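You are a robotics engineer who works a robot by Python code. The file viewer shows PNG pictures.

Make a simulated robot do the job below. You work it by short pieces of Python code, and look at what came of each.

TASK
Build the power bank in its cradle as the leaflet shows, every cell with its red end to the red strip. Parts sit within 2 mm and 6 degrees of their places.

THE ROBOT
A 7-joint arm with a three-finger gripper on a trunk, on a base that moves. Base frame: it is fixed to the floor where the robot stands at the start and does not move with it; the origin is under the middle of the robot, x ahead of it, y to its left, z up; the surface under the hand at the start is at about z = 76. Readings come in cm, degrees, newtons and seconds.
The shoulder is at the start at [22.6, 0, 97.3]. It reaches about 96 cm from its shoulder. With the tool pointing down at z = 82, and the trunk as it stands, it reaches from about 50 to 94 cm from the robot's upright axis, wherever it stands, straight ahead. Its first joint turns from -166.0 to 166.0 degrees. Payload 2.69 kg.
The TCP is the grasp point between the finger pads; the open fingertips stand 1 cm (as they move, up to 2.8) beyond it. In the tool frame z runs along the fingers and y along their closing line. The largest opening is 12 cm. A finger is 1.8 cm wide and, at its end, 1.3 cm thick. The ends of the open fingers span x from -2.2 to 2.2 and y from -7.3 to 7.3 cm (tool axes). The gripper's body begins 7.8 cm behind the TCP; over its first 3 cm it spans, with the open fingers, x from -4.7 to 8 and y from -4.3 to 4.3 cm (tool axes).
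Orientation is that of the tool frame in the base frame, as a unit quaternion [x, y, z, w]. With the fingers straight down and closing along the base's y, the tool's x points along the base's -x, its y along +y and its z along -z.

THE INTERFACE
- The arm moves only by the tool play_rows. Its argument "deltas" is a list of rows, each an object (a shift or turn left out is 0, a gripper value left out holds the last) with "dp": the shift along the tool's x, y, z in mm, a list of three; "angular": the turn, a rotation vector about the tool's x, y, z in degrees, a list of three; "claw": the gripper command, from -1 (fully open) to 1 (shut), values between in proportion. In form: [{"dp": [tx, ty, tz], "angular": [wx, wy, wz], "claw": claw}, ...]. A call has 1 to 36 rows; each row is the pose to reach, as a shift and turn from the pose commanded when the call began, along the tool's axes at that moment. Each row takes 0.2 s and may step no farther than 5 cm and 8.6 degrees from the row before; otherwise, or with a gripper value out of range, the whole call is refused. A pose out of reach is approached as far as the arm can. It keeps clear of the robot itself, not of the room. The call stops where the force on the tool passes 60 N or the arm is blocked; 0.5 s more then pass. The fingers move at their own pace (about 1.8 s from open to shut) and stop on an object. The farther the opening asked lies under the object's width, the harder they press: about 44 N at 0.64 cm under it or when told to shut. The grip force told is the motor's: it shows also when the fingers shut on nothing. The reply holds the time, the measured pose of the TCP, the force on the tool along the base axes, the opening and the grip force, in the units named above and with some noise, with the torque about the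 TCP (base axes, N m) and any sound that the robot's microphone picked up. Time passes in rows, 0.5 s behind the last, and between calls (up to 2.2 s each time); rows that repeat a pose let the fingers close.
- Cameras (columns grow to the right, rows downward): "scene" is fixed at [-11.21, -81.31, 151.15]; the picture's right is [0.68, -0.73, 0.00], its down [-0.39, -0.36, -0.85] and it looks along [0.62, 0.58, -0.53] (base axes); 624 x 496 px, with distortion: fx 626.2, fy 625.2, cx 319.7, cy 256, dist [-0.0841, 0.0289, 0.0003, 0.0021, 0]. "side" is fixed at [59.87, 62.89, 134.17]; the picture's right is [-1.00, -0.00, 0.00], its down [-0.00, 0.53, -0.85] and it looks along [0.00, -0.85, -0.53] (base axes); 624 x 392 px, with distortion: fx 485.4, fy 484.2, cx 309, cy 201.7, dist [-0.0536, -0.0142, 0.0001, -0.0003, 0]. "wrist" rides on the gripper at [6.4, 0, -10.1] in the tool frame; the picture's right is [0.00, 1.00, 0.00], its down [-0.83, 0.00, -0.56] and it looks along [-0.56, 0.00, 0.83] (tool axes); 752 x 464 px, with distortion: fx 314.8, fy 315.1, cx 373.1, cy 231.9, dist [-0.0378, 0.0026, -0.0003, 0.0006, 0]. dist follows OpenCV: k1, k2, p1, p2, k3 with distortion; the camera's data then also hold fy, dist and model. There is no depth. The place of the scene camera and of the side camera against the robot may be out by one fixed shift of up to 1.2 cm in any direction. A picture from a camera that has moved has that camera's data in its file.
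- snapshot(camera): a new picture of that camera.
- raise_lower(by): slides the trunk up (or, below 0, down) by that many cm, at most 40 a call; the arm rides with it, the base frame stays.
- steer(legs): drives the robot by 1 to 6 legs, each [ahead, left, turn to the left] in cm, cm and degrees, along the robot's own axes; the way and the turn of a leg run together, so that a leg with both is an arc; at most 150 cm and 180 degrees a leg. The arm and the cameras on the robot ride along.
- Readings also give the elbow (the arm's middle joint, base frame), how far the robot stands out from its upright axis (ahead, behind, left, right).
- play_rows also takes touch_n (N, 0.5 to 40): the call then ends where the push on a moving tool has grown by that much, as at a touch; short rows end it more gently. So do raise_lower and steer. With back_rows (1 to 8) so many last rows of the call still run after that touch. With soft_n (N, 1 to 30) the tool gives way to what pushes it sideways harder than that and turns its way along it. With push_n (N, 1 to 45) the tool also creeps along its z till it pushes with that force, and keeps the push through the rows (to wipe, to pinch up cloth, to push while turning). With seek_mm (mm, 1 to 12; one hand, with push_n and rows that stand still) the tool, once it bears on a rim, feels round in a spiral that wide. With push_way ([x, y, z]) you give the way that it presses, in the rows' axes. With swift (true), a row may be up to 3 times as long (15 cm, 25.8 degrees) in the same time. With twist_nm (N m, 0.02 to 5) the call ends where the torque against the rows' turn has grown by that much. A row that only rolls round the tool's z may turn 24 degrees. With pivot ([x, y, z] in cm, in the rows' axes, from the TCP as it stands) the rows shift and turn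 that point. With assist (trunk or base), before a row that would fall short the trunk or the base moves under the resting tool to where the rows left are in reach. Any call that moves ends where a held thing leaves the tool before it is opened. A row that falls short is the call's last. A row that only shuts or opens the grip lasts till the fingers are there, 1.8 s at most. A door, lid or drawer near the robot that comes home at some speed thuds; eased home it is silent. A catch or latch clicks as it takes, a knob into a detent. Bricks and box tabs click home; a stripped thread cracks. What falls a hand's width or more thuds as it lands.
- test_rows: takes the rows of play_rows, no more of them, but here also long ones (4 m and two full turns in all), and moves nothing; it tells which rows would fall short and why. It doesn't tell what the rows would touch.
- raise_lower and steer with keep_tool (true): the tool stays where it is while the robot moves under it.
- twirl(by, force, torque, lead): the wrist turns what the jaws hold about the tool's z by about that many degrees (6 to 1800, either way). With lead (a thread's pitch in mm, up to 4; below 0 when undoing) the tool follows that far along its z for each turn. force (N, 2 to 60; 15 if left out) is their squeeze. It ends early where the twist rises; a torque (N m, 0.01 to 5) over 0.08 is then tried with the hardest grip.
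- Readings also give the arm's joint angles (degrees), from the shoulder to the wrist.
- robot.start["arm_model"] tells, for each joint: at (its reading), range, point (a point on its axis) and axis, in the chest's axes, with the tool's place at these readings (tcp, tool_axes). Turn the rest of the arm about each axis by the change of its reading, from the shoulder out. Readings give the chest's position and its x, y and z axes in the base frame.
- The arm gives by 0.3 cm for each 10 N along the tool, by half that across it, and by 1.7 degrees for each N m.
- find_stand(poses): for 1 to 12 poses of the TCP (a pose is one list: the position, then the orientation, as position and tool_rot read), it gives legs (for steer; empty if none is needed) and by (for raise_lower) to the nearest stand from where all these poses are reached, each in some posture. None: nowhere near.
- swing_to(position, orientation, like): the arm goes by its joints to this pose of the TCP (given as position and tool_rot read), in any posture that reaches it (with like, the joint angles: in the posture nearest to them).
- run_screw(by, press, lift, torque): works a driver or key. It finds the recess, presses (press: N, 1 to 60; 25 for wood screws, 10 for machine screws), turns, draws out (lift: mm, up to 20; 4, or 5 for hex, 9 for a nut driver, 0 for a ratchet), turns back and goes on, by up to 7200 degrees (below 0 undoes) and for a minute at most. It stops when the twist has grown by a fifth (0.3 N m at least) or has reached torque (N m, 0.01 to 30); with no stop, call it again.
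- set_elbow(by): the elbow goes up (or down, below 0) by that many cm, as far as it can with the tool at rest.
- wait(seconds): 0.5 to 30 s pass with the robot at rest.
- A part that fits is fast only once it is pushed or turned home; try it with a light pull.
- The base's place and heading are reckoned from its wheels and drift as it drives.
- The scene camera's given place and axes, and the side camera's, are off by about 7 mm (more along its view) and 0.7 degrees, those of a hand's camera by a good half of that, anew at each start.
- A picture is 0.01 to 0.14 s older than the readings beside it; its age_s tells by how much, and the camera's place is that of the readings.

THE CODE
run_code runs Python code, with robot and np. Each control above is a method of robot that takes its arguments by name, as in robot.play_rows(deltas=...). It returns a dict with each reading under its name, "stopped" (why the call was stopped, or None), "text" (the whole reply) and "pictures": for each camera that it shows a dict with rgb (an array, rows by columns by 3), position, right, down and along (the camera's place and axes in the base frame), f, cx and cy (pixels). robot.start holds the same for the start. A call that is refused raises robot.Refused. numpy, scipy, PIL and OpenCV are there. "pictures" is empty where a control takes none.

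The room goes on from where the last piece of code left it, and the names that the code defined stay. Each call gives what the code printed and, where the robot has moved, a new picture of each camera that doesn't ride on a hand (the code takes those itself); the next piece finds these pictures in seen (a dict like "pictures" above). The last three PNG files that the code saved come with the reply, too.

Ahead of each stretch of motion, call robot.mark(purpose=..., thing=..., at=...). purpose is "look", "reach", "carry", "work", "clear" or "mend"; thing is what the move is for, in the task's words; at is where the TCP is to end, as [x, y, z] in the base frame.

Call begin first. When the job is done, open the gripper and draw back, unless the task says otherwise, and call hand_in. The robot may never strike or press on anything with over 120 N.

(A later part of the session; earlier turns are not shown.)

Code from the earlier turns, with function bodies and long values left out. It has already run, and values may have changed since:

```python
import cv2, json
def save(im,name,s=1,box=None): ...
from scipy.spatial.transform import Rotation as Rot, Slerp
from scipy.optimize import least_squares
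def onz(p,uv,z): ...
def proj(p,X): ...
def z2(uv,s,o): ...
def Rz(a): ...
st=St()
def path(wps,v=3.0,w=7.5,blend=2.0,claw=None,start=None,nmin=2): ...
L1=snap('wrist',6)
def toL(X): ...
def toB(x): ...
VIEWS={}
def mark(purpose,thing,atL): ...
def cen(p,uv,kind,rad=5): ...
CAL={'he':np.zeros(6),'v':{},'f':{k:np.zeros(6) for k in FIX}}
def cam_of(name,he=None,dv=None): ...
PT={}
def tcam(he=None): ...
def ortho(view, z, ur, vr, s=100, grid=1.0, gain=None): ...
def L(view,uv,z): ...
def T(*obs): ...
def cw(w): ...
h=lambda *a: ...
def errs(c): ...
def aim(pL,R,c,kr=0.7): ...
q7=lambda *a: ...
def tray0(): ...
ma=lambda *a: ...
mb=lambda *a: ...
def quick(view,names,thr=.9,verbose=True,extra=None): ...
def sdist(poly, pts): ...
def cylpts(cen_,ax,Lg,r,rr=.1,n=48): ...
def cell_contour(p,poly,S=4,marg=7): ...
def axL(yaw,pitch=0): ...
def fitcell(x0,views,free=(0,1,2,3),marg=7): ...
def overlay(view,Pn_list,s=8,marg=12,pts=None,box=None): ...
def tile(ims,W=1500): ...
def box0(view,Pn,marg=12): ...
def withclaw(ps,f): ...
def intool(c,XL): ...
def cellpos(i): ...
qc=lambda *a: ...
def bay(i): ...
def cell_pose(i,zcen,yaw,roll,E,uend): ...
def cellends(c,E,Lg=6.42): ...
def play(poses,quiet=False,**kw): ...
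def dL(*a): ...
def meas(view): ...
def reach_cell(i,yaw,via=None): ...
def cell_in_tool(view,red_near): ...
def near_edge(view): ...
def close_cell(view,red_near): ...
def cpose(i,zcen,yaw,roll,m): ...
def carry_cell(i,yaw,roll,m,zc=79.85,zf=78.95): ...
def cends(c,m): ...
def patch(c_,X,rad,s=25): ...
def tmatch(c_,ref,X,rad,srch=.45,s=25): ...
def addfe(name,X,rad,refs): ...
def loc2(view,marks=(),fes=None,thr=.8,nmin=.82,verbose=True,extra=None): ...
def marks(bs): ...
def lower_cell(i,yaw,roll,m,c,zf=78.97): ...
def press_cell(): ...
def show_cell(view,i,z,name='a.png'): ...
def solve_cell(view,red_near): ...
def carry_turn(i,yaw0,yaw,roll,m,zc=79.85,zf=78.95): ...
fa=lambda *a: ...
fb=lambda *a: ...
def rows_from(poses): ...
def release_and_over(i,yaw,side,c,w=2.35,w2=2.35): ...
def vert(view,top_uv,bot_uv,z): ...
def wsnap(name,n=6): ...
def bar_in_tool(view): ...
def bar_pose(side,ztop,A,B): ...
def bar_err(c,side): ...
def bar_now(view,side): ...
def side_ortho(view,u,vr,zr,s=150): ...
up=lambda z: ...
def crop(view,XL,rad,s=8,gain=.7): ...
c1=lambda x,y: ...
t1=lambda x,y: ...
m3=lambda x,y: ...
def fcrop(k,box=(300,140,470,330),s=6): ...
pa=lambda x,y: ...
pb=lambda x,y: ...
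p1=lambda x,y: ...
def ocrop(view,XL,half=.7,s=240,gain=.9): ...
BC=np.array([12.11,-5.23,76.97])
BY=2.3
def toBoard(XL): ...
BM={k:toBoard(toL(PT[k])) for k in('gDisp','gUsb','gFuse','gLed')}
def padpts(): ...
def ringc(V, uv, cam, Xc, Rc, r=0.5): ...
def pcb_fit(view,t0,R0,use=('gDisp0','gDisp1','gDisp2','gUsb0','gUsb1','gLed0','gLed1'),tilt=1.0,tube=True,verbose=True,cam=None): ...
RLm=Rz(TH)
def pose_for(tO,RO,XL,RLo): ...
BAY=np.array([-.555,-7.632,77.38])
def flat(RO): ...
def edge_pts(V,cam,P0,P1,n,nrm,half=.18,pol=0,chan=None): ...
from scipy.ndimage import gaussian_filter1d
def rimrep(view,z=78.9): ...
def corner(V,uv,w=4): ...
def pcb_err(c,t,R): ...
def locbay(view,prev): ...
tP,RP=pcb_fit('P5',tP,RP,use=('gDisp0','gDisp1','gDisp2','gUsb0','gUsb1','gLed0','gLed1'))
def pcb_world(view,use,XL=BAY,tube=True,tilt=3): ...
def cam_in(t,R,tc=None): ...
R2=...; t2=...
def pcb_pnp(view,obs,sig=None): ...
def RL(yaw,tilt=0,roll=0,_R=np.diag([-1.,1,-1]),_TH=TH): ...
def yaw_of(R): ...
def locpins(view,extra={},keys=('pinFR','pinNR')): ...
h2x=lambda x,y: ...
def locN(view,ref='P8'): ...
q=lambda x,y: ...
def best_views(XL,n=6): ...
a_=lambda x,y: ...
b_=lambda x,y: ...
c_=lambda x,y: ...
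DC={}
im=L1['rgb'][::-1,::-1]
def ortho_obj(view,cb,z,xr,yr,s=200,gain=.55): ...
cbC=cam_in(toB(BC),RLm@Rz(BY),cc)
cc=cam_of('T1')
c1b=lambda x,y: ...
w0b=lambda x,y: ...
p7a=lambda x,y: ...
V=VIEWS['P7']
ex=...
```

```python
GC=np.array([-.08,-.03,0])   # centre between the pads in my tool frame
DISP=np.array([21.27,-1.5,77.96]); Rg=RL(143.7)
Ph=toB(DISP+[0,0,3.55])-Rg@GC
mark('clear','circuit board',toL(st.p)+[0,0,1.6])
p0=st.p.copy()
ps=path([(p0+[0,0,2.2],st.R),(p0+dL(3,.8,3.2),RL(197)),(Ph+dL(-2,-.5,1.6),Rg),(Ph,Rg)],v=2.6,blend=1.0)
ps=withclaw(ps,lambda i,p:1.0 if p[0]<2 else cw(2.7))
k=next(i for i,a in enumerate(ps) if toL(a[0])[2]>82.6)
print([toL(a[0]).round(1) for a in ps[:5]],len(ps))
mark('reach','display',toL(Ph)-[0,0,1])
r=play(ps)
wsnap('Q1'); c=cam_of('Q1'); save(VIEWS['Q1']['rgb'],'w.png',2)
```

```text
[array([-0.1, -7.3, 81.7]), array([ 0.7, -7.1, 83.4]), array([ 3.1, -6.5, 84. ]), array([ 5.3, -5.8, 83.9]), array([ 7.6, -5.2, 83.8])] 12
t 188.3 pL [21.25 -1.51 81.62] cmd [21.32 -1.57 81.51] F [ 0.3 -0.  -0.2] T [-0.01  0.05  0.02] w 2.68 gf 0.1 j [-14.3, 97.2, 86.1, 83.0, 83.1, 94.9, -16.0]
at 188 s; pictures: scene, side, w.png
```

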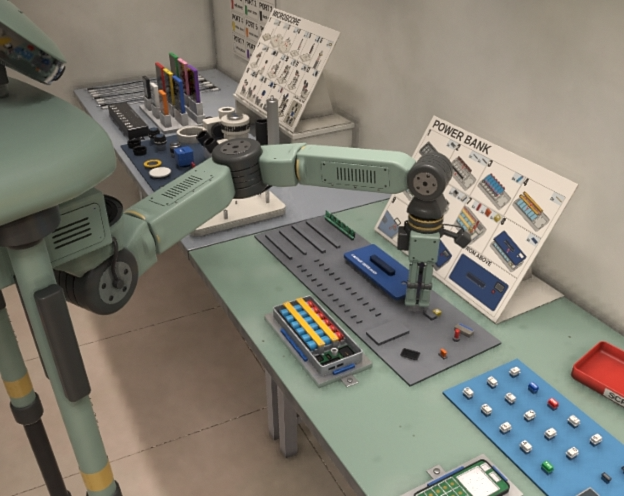

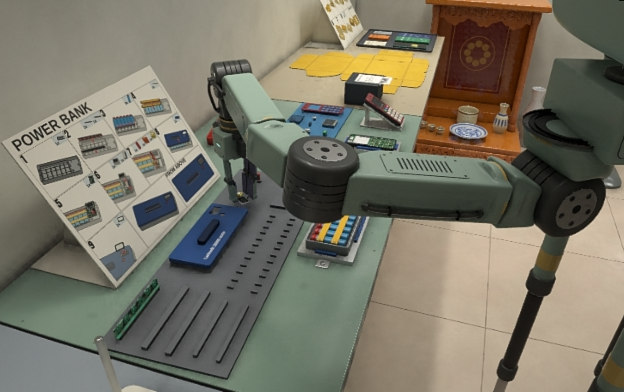

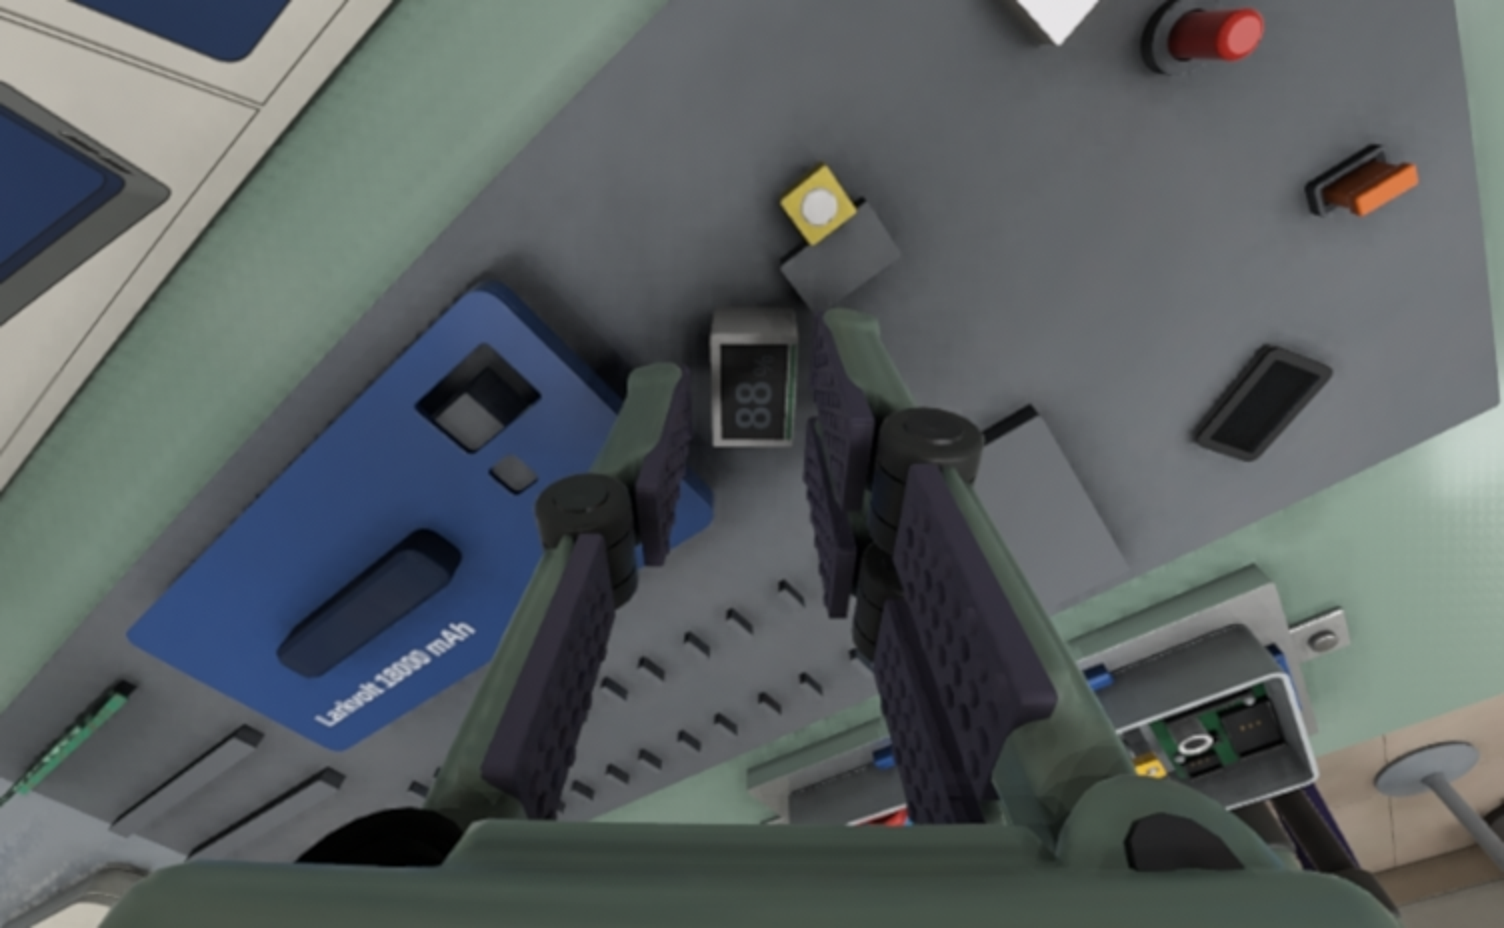

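```python
def zc(view,box,s,gain=.7):
    im=VIEWS[view]['rgb'][box[1]:box[3],box[0]:box[2]]
    im=cv2.resize((255*(im/255.)**gain).astype(np.uint8),None,fx=s,fy=s,interpolation=cv2.INTER_CUBIC); cv2.putText(im,f'{view} o={box[:2]} s={s}',(5,22),0,.7,(255,0,255),2); return im
save(zc('Q1',(325,70,465,235),9),'a.png')
save(zc('Q1',(490,0,730,240),6),'b.png')
save(zc('Q1',(560,290,690,410),10),'w.png')
```

```text
at 188 s; pictures: a.png, b.png, w.png
```

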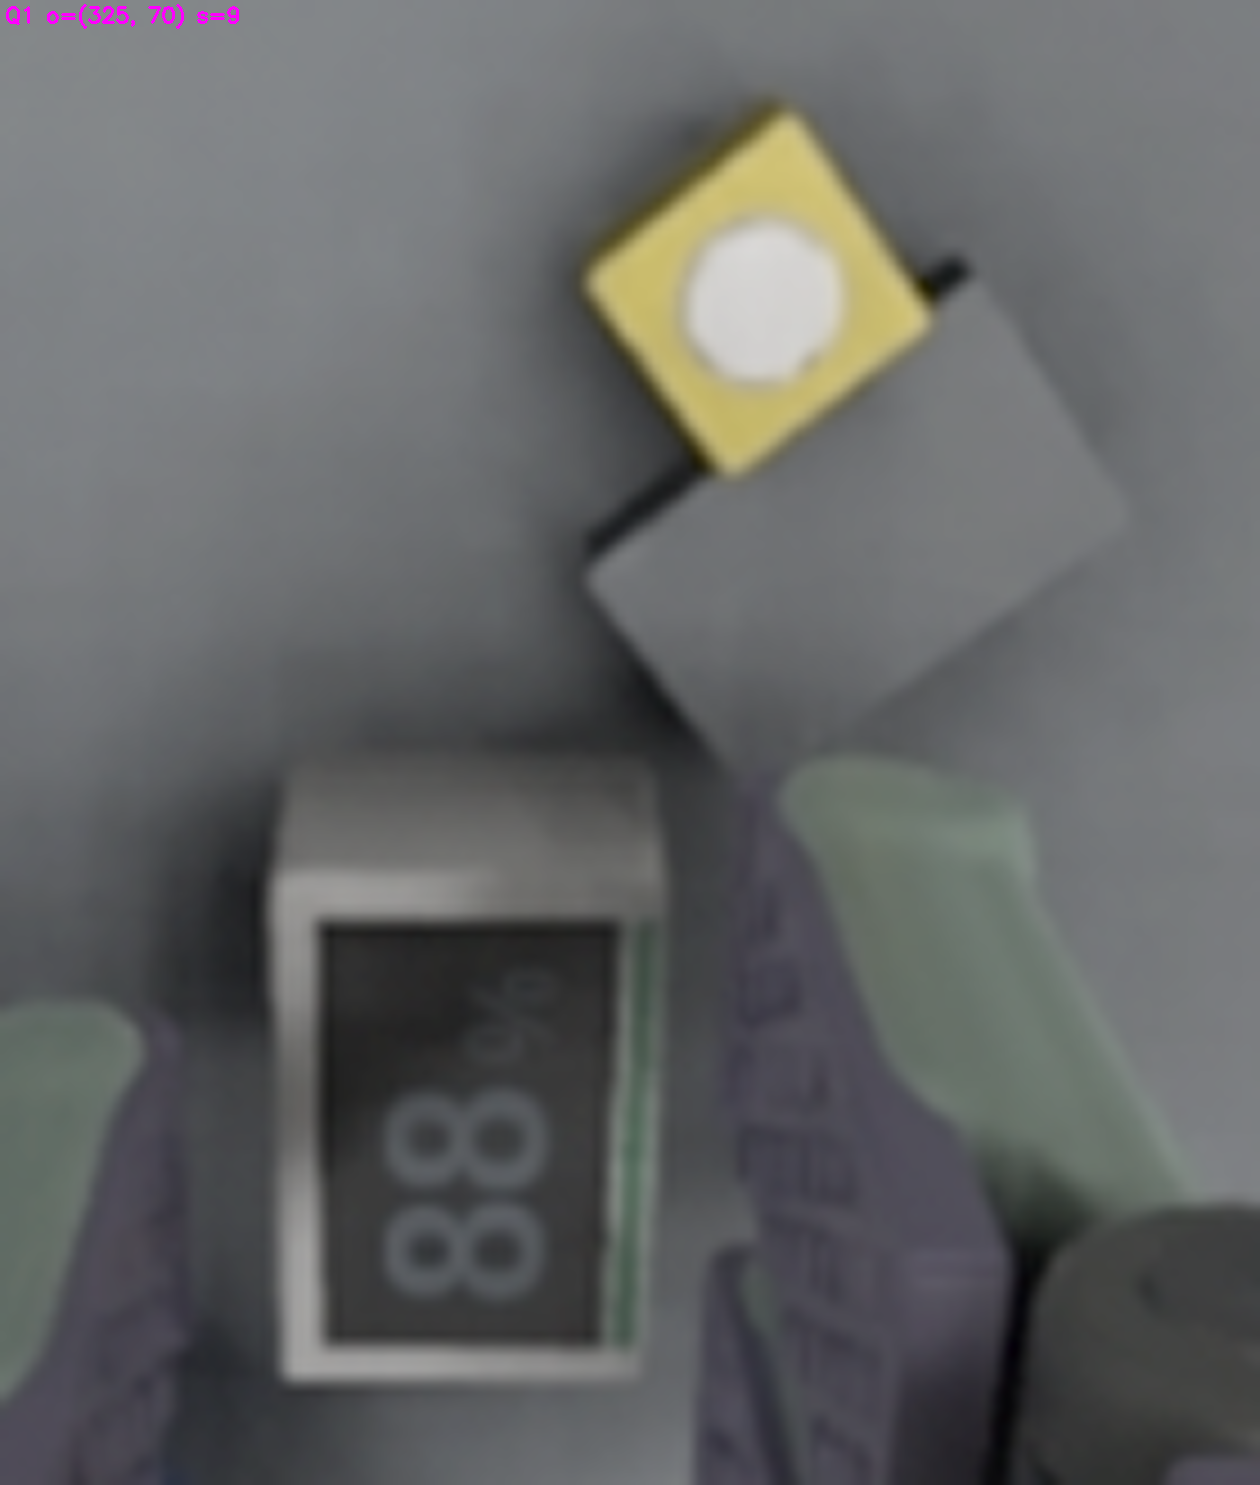

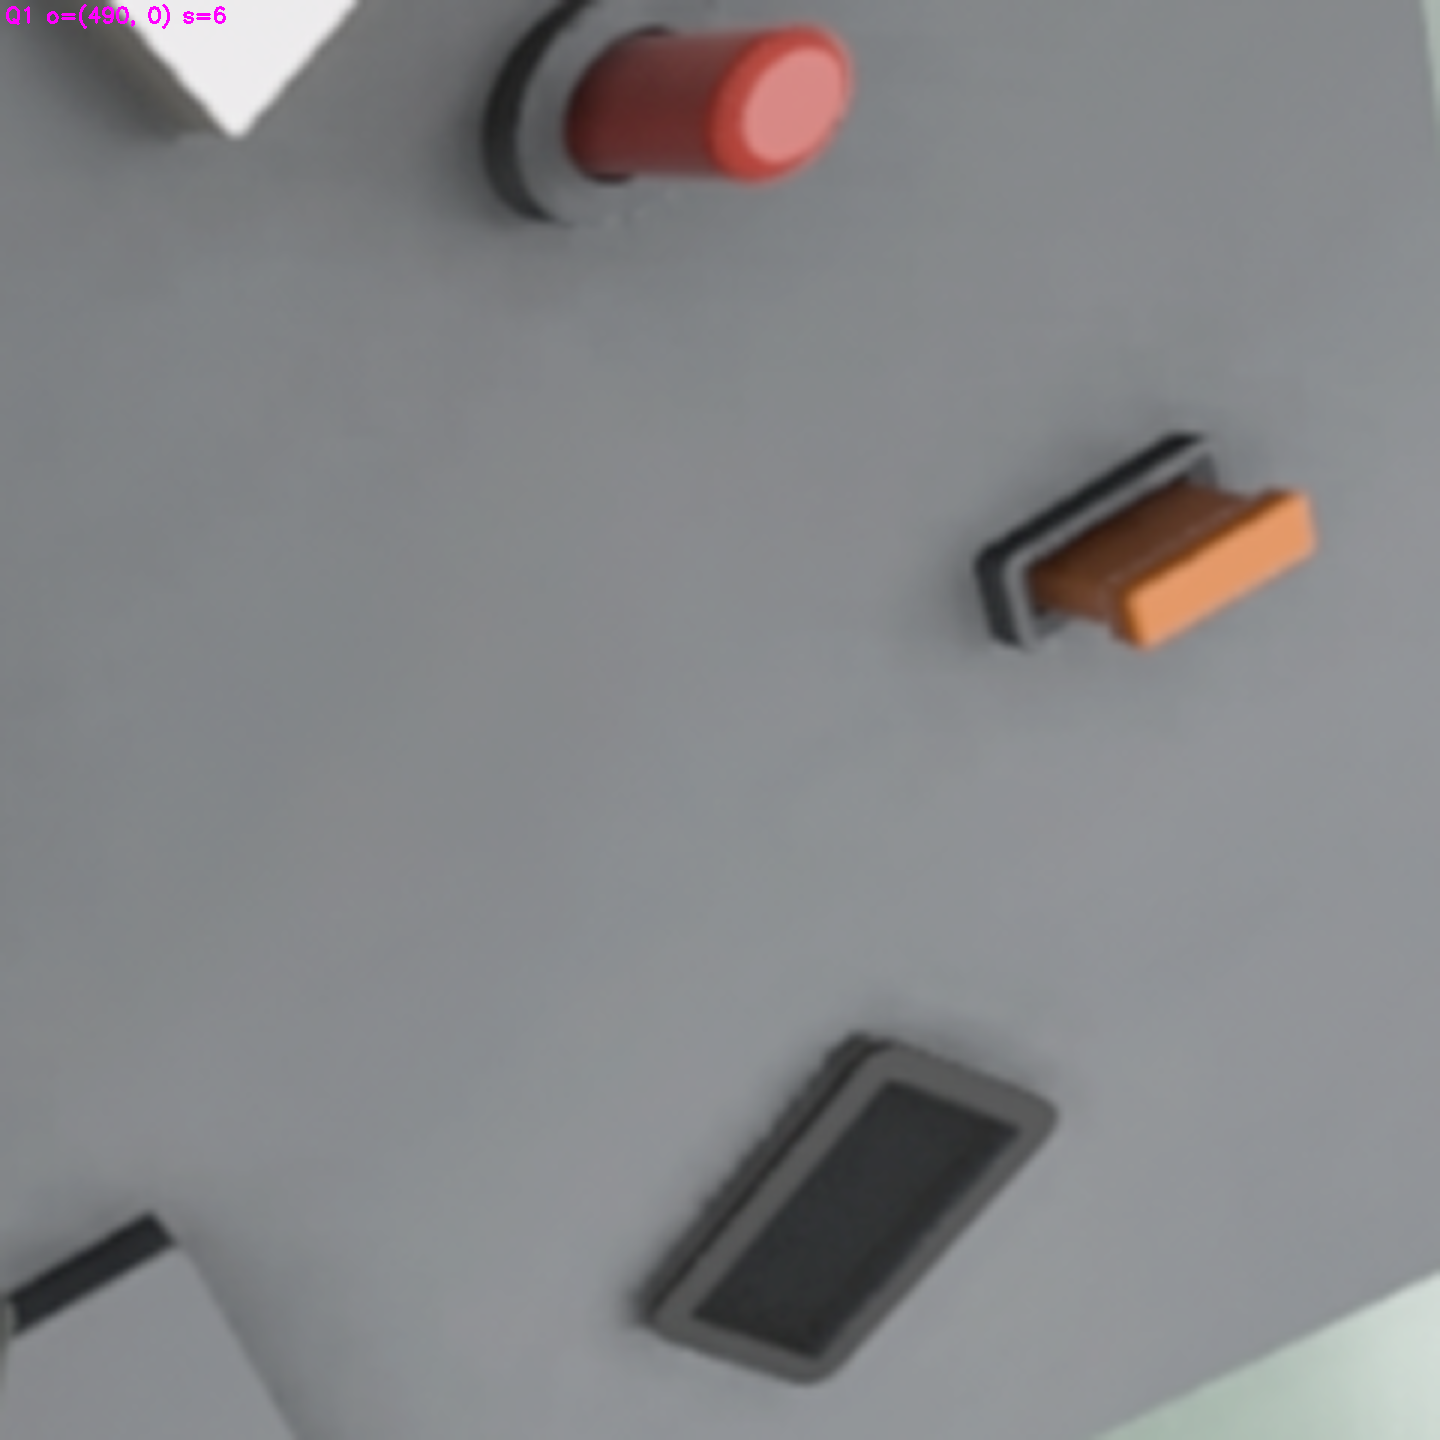

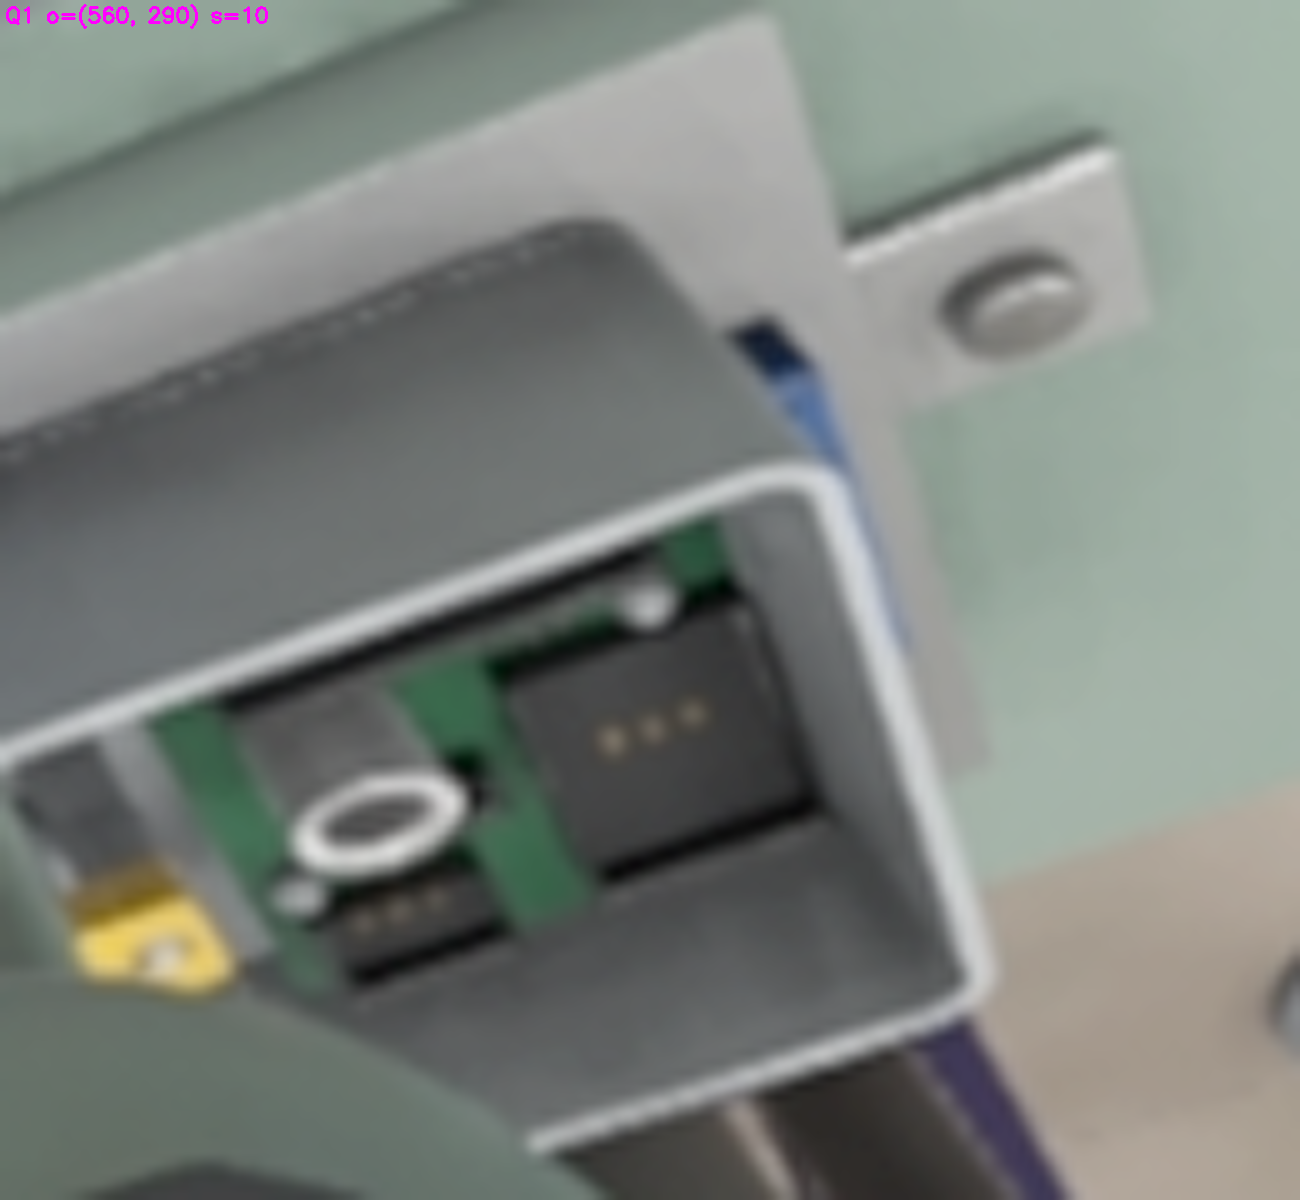

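```python
qa=lambda x,y:('Q1',z2((x,y),9,(325,70))); qb=lambda x,y:('Q1',z2((x,y),6,(490,0))); qw=lambda x,y:z2((x,y),10,(560,290)); p7w=lambda x,y:('P7',z2((x-590,y),10,(576,150)))
MO=dict(dA=(a_(545,720),c_(850,450),qa(667,875)),dB=(a_(1042,1000),c_(1062,256),qa(638,1383)),dC=(a_(897,1220),c_(1288,370),qa(281,1385)),dD=(a_(420,957),c_(1065,554),qa(270,872)),
 lFR=(a_(40,220),qa(790,103)),lNR=(a_(262,214),qa(938,320)),lNL=(a_(347,432),qa(731,484)),lFL=(a_(132,438),qa(580,283)),lens=(a_(188,330),qa(763,300)),
 rFR=(a_(265,155),qa(972,278)),rNR=(a_(541,150),qa(1133,512)),uNL=(c1b(1288,865),('P1',h2x(216,70)),qb(237,140)),btn=(c1b(757,885),qb(795,103)),
 fFL=(qb(1122,598),p7a(476,220),c1b(198,200)),fNL=(qb(1146,652),p7a(368,255),c1b(145,122)),fFR=(qb(1303,492),p7a(452,395)),fNR=(qb(1318,545),p7a(350,425)),
 w1=(qb(888,1080),p7w(1362,268)),w2=(qb(1022,1130),p7w(1118,492)),w3=(qb(816,1358),p7w(828,283)),w4=(qb(690,1315),p7w(1075,40)))
fixd={'plate1':qw(772,15),'bolt-':qw(1025,313),'pinPCB2':qw(648,603),'pinNR':qw(160,957)}
def miniBA(MO,free,fixd={}):
    X0=np.array([toB(T(*o)[0]) for o in MO.values()]); n=len(free)
    def f(p):
        ds={k:p[6*i:6*i+6] for i,k in enumerate(free)}; X=p[6*n:].reshape(-1,3); cams={}; res=[p[:6*n]/.1]
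        for x,o in zip(X,MO.values()):
            for v,uv in o:
                if v not in cams: cams[v]=cam_of(v,None,ds[v]) if v in ds else cam_of(v)
                res.append((proj(cams[v],x)-uv)/.4)
        for v,dd in fixd.items():
            for k,uv in dd.items(): res.append((proj(cams[v],PT[k])-uv)/.6)
        return np.concatenate(res)
    s=least_squares(f,np.r_[np.zeros(6*n),X0.ravel()],loss='soft_l1',f_scale=2)
    for i,k in enumerate(free): CAL['v'][k]=s.x[6*i:6*i+6]; print(k,CAL['v'][k].round(2))
    out={}
    for k,x,o in zip(MO,s.x[6*n:].reshape(-1,3),MO.values()):
        out[k]=toL(x); print(k,toL(x).round(2),[float(np.abs(proj(cam_of(v),x)-uv).max().round(1)) for v,uv in o],end='; ')
    print(); return out
MP=miniBA(MO,['Q1','P7'],{'Q1':fixd,'P7':{k:v for k,v in VIEWS['P7']['obs'].items() if k in PT}})
c=cam_of('Q1'); print(toL(c['tp']),toL(st.p))
for k in ('dA','dB','dC','dD'): print(k,intool(c,MP[k]).round(3))
```

```text
Q1 [ 0.01 -0.01 -0.02  0.02  0.24  0.02]
P7 [-0.09 -0.12  0.01  0.01  0.03  0.06]
dA [21.86 -3.21 77.99] [0.1, 0.3, 0.2]; dB [19.43 -1.44 78.  ] [0.5, 0.2, 0.4]; dC [20.61  0.19 78.06] [0.5, 0.5, 0.2]; dD [23.05 -1.6  78.03] [0.1, 0.1, 0.1]; lFR [24.39 -5.62 77.08] [0.0, 0.0]; lNR [23.15 -5.69 77.09] [0.1, 0.1]; lNL [23.07 -4.46 77.1 ] [0.1, 0.1]; lFL [24.3  -4.38 77.13] [0.2, 0.1]; lens [23.73 -5.05 77.16] [0.0, 0.0]; rFR [23.17 -5.93 76.89] [0.2, 0.2]; rNR [21.69 -6.02 76.84] [0.3, 0.2]; uNL [ 23.54 -10.42  77.06] [0.4, 0.7, 0.7]; btn [ 22.18 -12.83  78.34] [0.7, 0.3]; fFL [ 17.34 -14.66  77.47] [0.8, 0.7, 0.3]; fNL [ 16.83 -14.74  77.44] [0.0, 0.3, 0.3]; fFR [ 17.4  -15.85  77.48] [0.3, 0.5]; fNR [ 16.92 -15.91  77.44] [0.1, 0.2]; w1 [ 13.51 -12.85  76.58] [0.2, 0.2]; w2 [ 12.25 -13.79  76.57] [0.1, 0.2]; w3 [ 10.76 -11.71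  76.58] [0.2, 0.2]; w4 [ 12.02 -10.79  76.6 ] [0.0, 0.0]; 
[21.421 -1.565 81.47 ] [21.317 -1.572 81.51 ]
dA [1.342 1.057 3.476]
dB [-1.661  1.064  3.476]
dC [-1.677 -0.946  3.417]
dD [ 1.352 -0.94   3.43 ]
at 188 s; pictures: none, as the robot has not moved
```

```python
P=st.p+st.R@np.array([-.08,.09,.87])
mark('reach','display',toL(P))
r=play(withclaw(path([(P,st.R)],v=.5),lambda i,p:cw(2.5)))
wsnap('Q2')
def quadfit(view,guess,pol,half=3,chan=None,n=9,trim=.15):
    """refine a quadrilateral in the picture by its four edges; pol: +1 if brighter outside"""
    g=VIEWS[view]['rgb'].astype(np.float32).mean(2) if chan is None else chan.astype(np.float32); Q=np.array(guess,float); ce=Q.mean(0); lines=[]
    for i in range(4):
        a,b=Q[i],Q[(i+1)%4]; d=(b-a)/np.linalg.norm(b-a); nr=np.array([d[1],-d[0]]); nr*=np.sign(nr@((a+b)/2-ce)); pts=[]; ts=np.linspace(-half,half,int(half*16)+1)
        for s in np.linspace(trim,1-trim,n):
            q=a+(b-a)*s; uv=(q+ts[:,None]*nr).astype(np.float32); pr=cv2.remap(g,uv[None,:,0].copy(),uv[None,:,1].copy(),cv2.INTER_CUBIC)[0]
            gr=np.gradient(gaussian_filter1d(pr,3)); gr=np.abs(gr) if pol==0 else gr*pol; j=int(np.argmax(gr[2:-2]))+2; sl=slice(max(j-7,0),j+8); w=np.clip(gr[sl]-gr[j]*.6,0,None); pts.append(q+nr*(ts[sl]*w).sum()/(w.sum()+1e-9))
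        vx,vy,x0,y0=cv2.fitLine(np.array(pts,np.float32),cv2.DIST_HUBER,.3,.01,.01).ravel(); lines.append(np.cross([x0,y0,1],[x0+vx,y0+vy,1]))
    out=[np.cross(lines[i-1],lines[i]) for i in range(4)]; return np.array([o[:2]/o[2] for o in out])
# model of the screen (dark field) from Q1, in the display's frame: x along u (far), y along v, origin top centre
dc=np.mean([MP[k] for k in('dA','dB','dC','dD')],0); dyaw=53.75
Q=quadfit('Q1',[qa(*p)[1] for p in((318,920),(624,920),(606,1346),(324,1346))],1,1.5)
SCR=np.array([Rz(-dyaw)@(toL(onz(c,uv,dc[2]))-dc) for uv in Q]); print(SCR.round(3))
print(np.array([Rz(-dyaw)@(MP[k]-dc) for k in('dA','dB','dC','dD')]).round(3))
def objfit(view,M,U,t0,R0_,tilt=.5,sz=.2,cam=None,verbose=True):
    tc=tcam() if cam is None else cam; pose=lambda p:(t0+p[:3],Rot.from_rotvec(p[3:],degrees=True).as_matrix()@R0_)
    p=least_squares(lambda p:np.r_[((proj(tc,pose(p)[0]+M@pose(p)[1].T)-U)/.2).ravel(),p[3:5]/tilt,p[2]/sz],np.zeros(6),loss='soft_l1',f_scale=2).x; t,R=pose(p)
    if verbose: print('fit',view,'t',t.round(3),'drot',p[3:].round(2),'res',np.abs(proj(tc,t+M@R.T)-U).max(1).round(1))
    return t,R
def disp_fit(view,t0,R0_,sz=.05):
    U=quadfit(view,proj(tcam(),t0+SCR@R0_.T),1,3); U=quadfit(view,U,1,1.5); return objfit(view,SCR,U,t0,R0_,sz=sz)
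tD,RD=disp_fit('Q2',np.array([-.08,-.03,2.58]),c['tR'].T@RLm@Rz(dyaw),sz=.1)
save(zc('Q2',(315,140,445,255),9),'a.png')
```

```text
t 189.4 pL [21.14 -1.53 80.79] cmd [21.2  -1.6  80.64] F [0.9 0.5 0.3] T [-0.02  0.02 -0.01] w 2.54 gf 0.1 j [-14.5, 96.7, 86.6, 83.7, 83.7, 94.2, -16.3]
[[ 0.776 -1.257  0.   ]
 [-0.782 -1.279  0.   ]
 [-0.782  1.292  0.   ]
 [ 0.777  1.294  0.   ]]
[[-0.995 -1.505 -0.03 ]
 [-1.009  1.498 -0.017]
 [ 1.001  1.518  0.037]
 [ 1.002 -1.511  0.011]]
fit Q2 t [-0.006  0.014  2.599] drot [-0.15 -0.17  0.11] res [0.2 0.1 0.1 0.2]
at 189 s; pictures: scene, side, a.png
```

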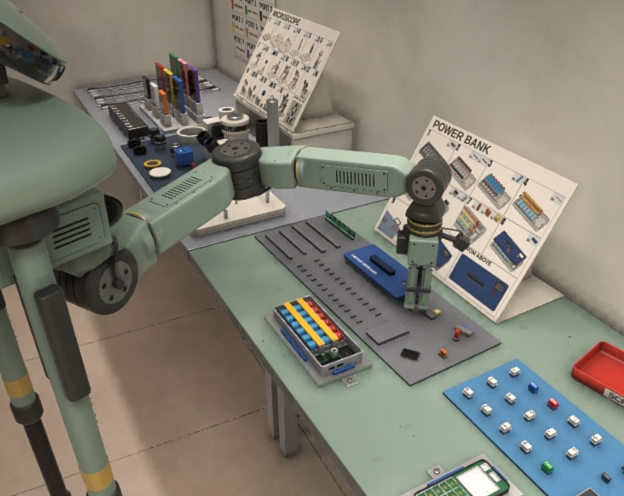

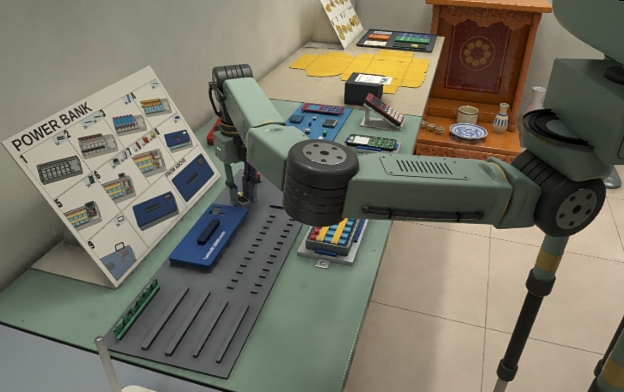

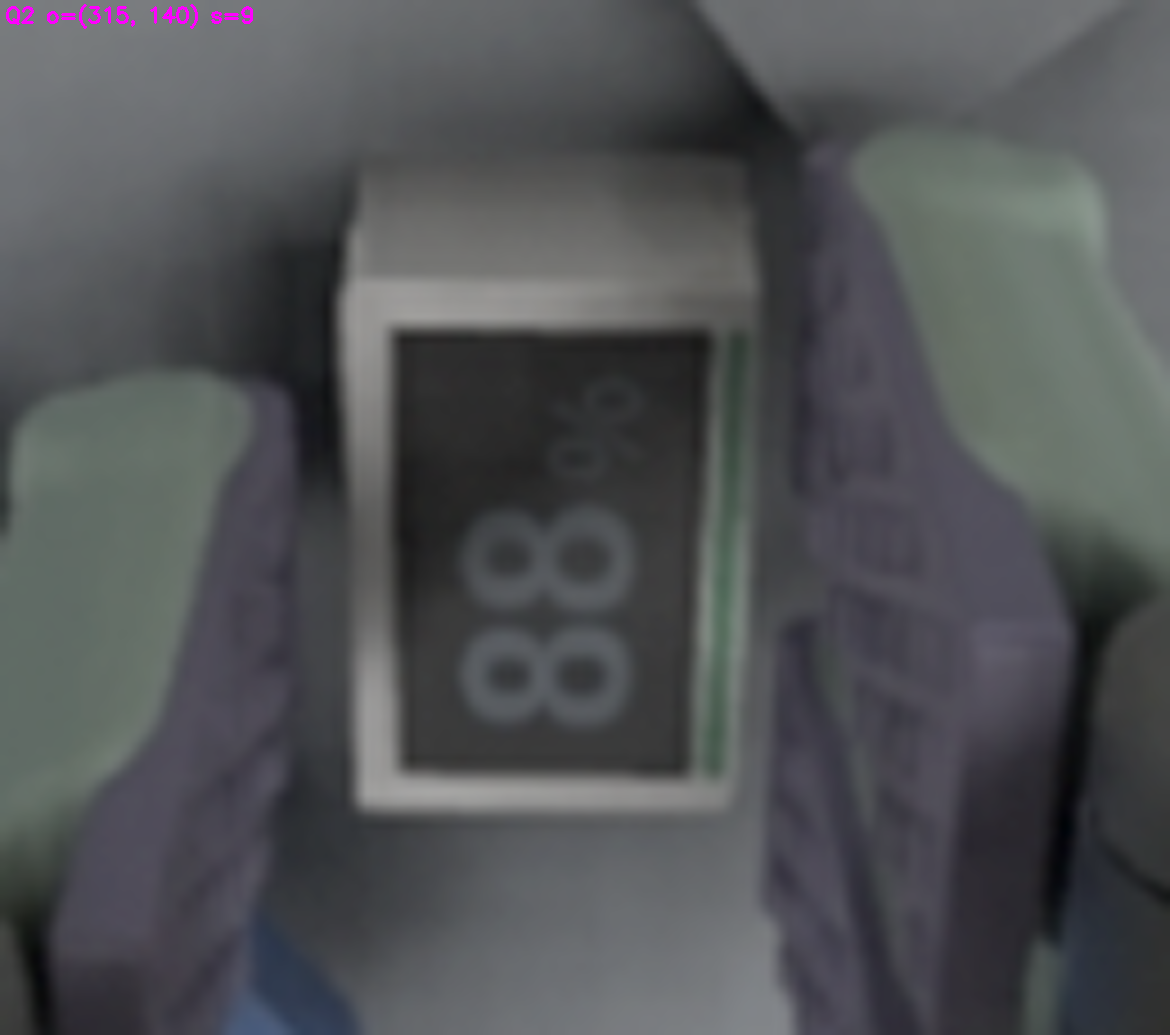

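```python
P=st.p+dL(0,0,-.05)
r=play([(P,st.R,cw(2.5)),(P,st.R,cw(1.65)),(P,st.R,cw(1.65))])
wsnap('Q3'); tD,RD=disp_fit('Q3',tD-[0,0,.04],RD,sz=.05); print(RD.round(3))
save(zc('Q3',(315,140,445,255),9),'a.png')
```

```text
t 190.4 pL [21.15 -1.54 80.78] cmd [21.2  -1.6  80.59] F [-1.  -0.3  0.7] T [-0.03 -0.01  0.  ] w 2.0 gf 21.1 j [-14.5, 96.7, 86.6, 83.7, 83.7, 94.2, -16.3]
   > mean force: [0.28, 0.0, 0.03]
fit Q3 t [-0.015 -0.038  2.591] drot [-0.1  -0.11 -0.32] res [0.2 0.2 0.1 0.1]
[[-0.002 -1.     0.001]
 [-1.     0.002 -0.002]
 [ 0.002 -0.001 -1.   ]]
at 190 s; pictures: scene, side, a.png
```

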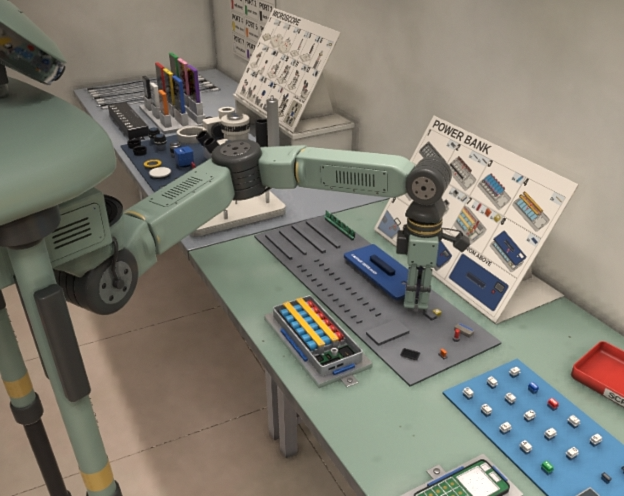

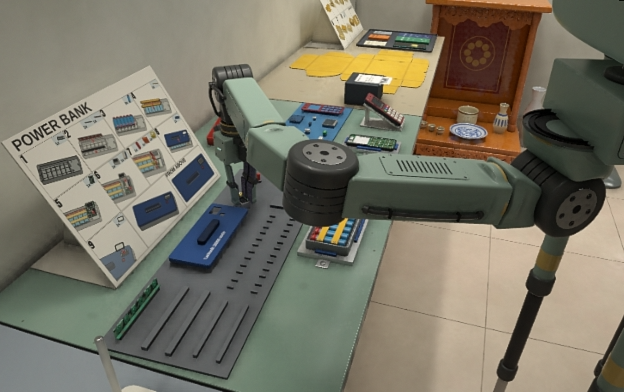

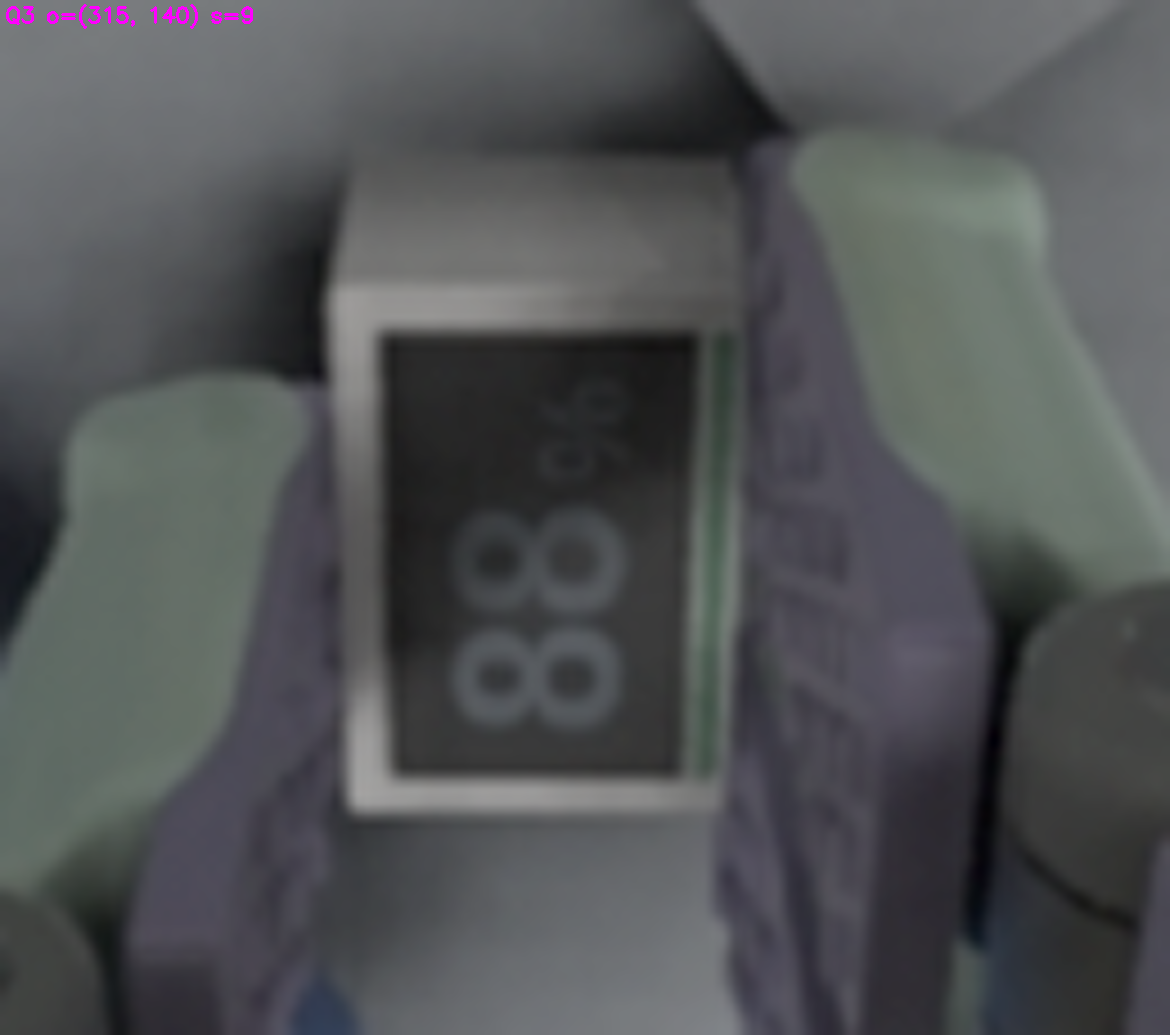

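```python
SD=BAY+BM['gDisp']*[1,1,0]; SD[0]-=.012; print(SD)
Ph,Rh=pose_for(tD,flat(RD),[SD[0],SD[1],80.05],np.eye(3)); print(toL(Ph),yaw_of(Rh))
mark('carry','display',toL(Ph)-[0,0,.7])
p0=st.p.copy()
ps=path([(p0+[0,0,2.2],st.R),(p0+dL(-3,-1,4.0),RL(137)),(Ph+dL(2.5,.6,2.3),Rh),(Ph+[0,0,1.6],Rh),(Ph,Rh)],v=2.2,blend=.9)
print([toL(a[0]).round(1) for a in ps[-5:]])
r=play(ps)
wsnap('Q4'); tD,RD=disp_fit('Q4',tD,RD,sz=.03); c=locbay('Q4','P4'); print(rimrep('Q4'))
save(VIEWS['Q4']['rgb'],'w.png',2); save(zc('Q4',(310,110,530,260),7),'a.png')
```

```text
[ 1.722 -7.63  77.38 ]
[ 1.683 -7.645 82.641] 89.90624598905687
[array([ 6.8, -6.2, 84.9]), array([ 4.7, -6.9, 84.9]), array([ 2.7, -7.4, 84.5]), array([ 1.7, -7.6, 83.4]), array([ 1.7, -7.6, 82.6])]
t 193.5 pL [ 1.71 -7.63 82.83] cmd [ 1.68 -7.64 82.64] F [-0.5  0.4  0.3] T [0.03 0.01 0.  ] w 2.0 gf 21.3 j [-19.5, 95.6, 78.6, 120.5, 79.5, 97.0, 5.1]
fit Q4 t [-0.021 -0.04   2.603] drot [-0.13 -0.07  0.03] res [0.3 0.3 0.1 0.2]
loc Q4 spot2 q1 q4 qs1 qs2 | d [-0.05 -0.02 -0.03] max 0.5 rel [ 2.234 -9.65  82.692] err [-0.02 -0.05  0.05] rot [ 0.18 -0.18 -0.08]
{'endIn': array([-9.85, -9.85, -9.85, -9.85, -9.85, -9.85, -9.85]), 'farIn': array([3.55, 3.54, 3.55, 3.26, 3.25, 3.35, 3.47]), 'nearIn': array([-4.54, -4.54, -4.54, -4.54, -4.54, -4.54, -4.55])}
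at 193 s; pictures: scene, side, w.png, a.png
```

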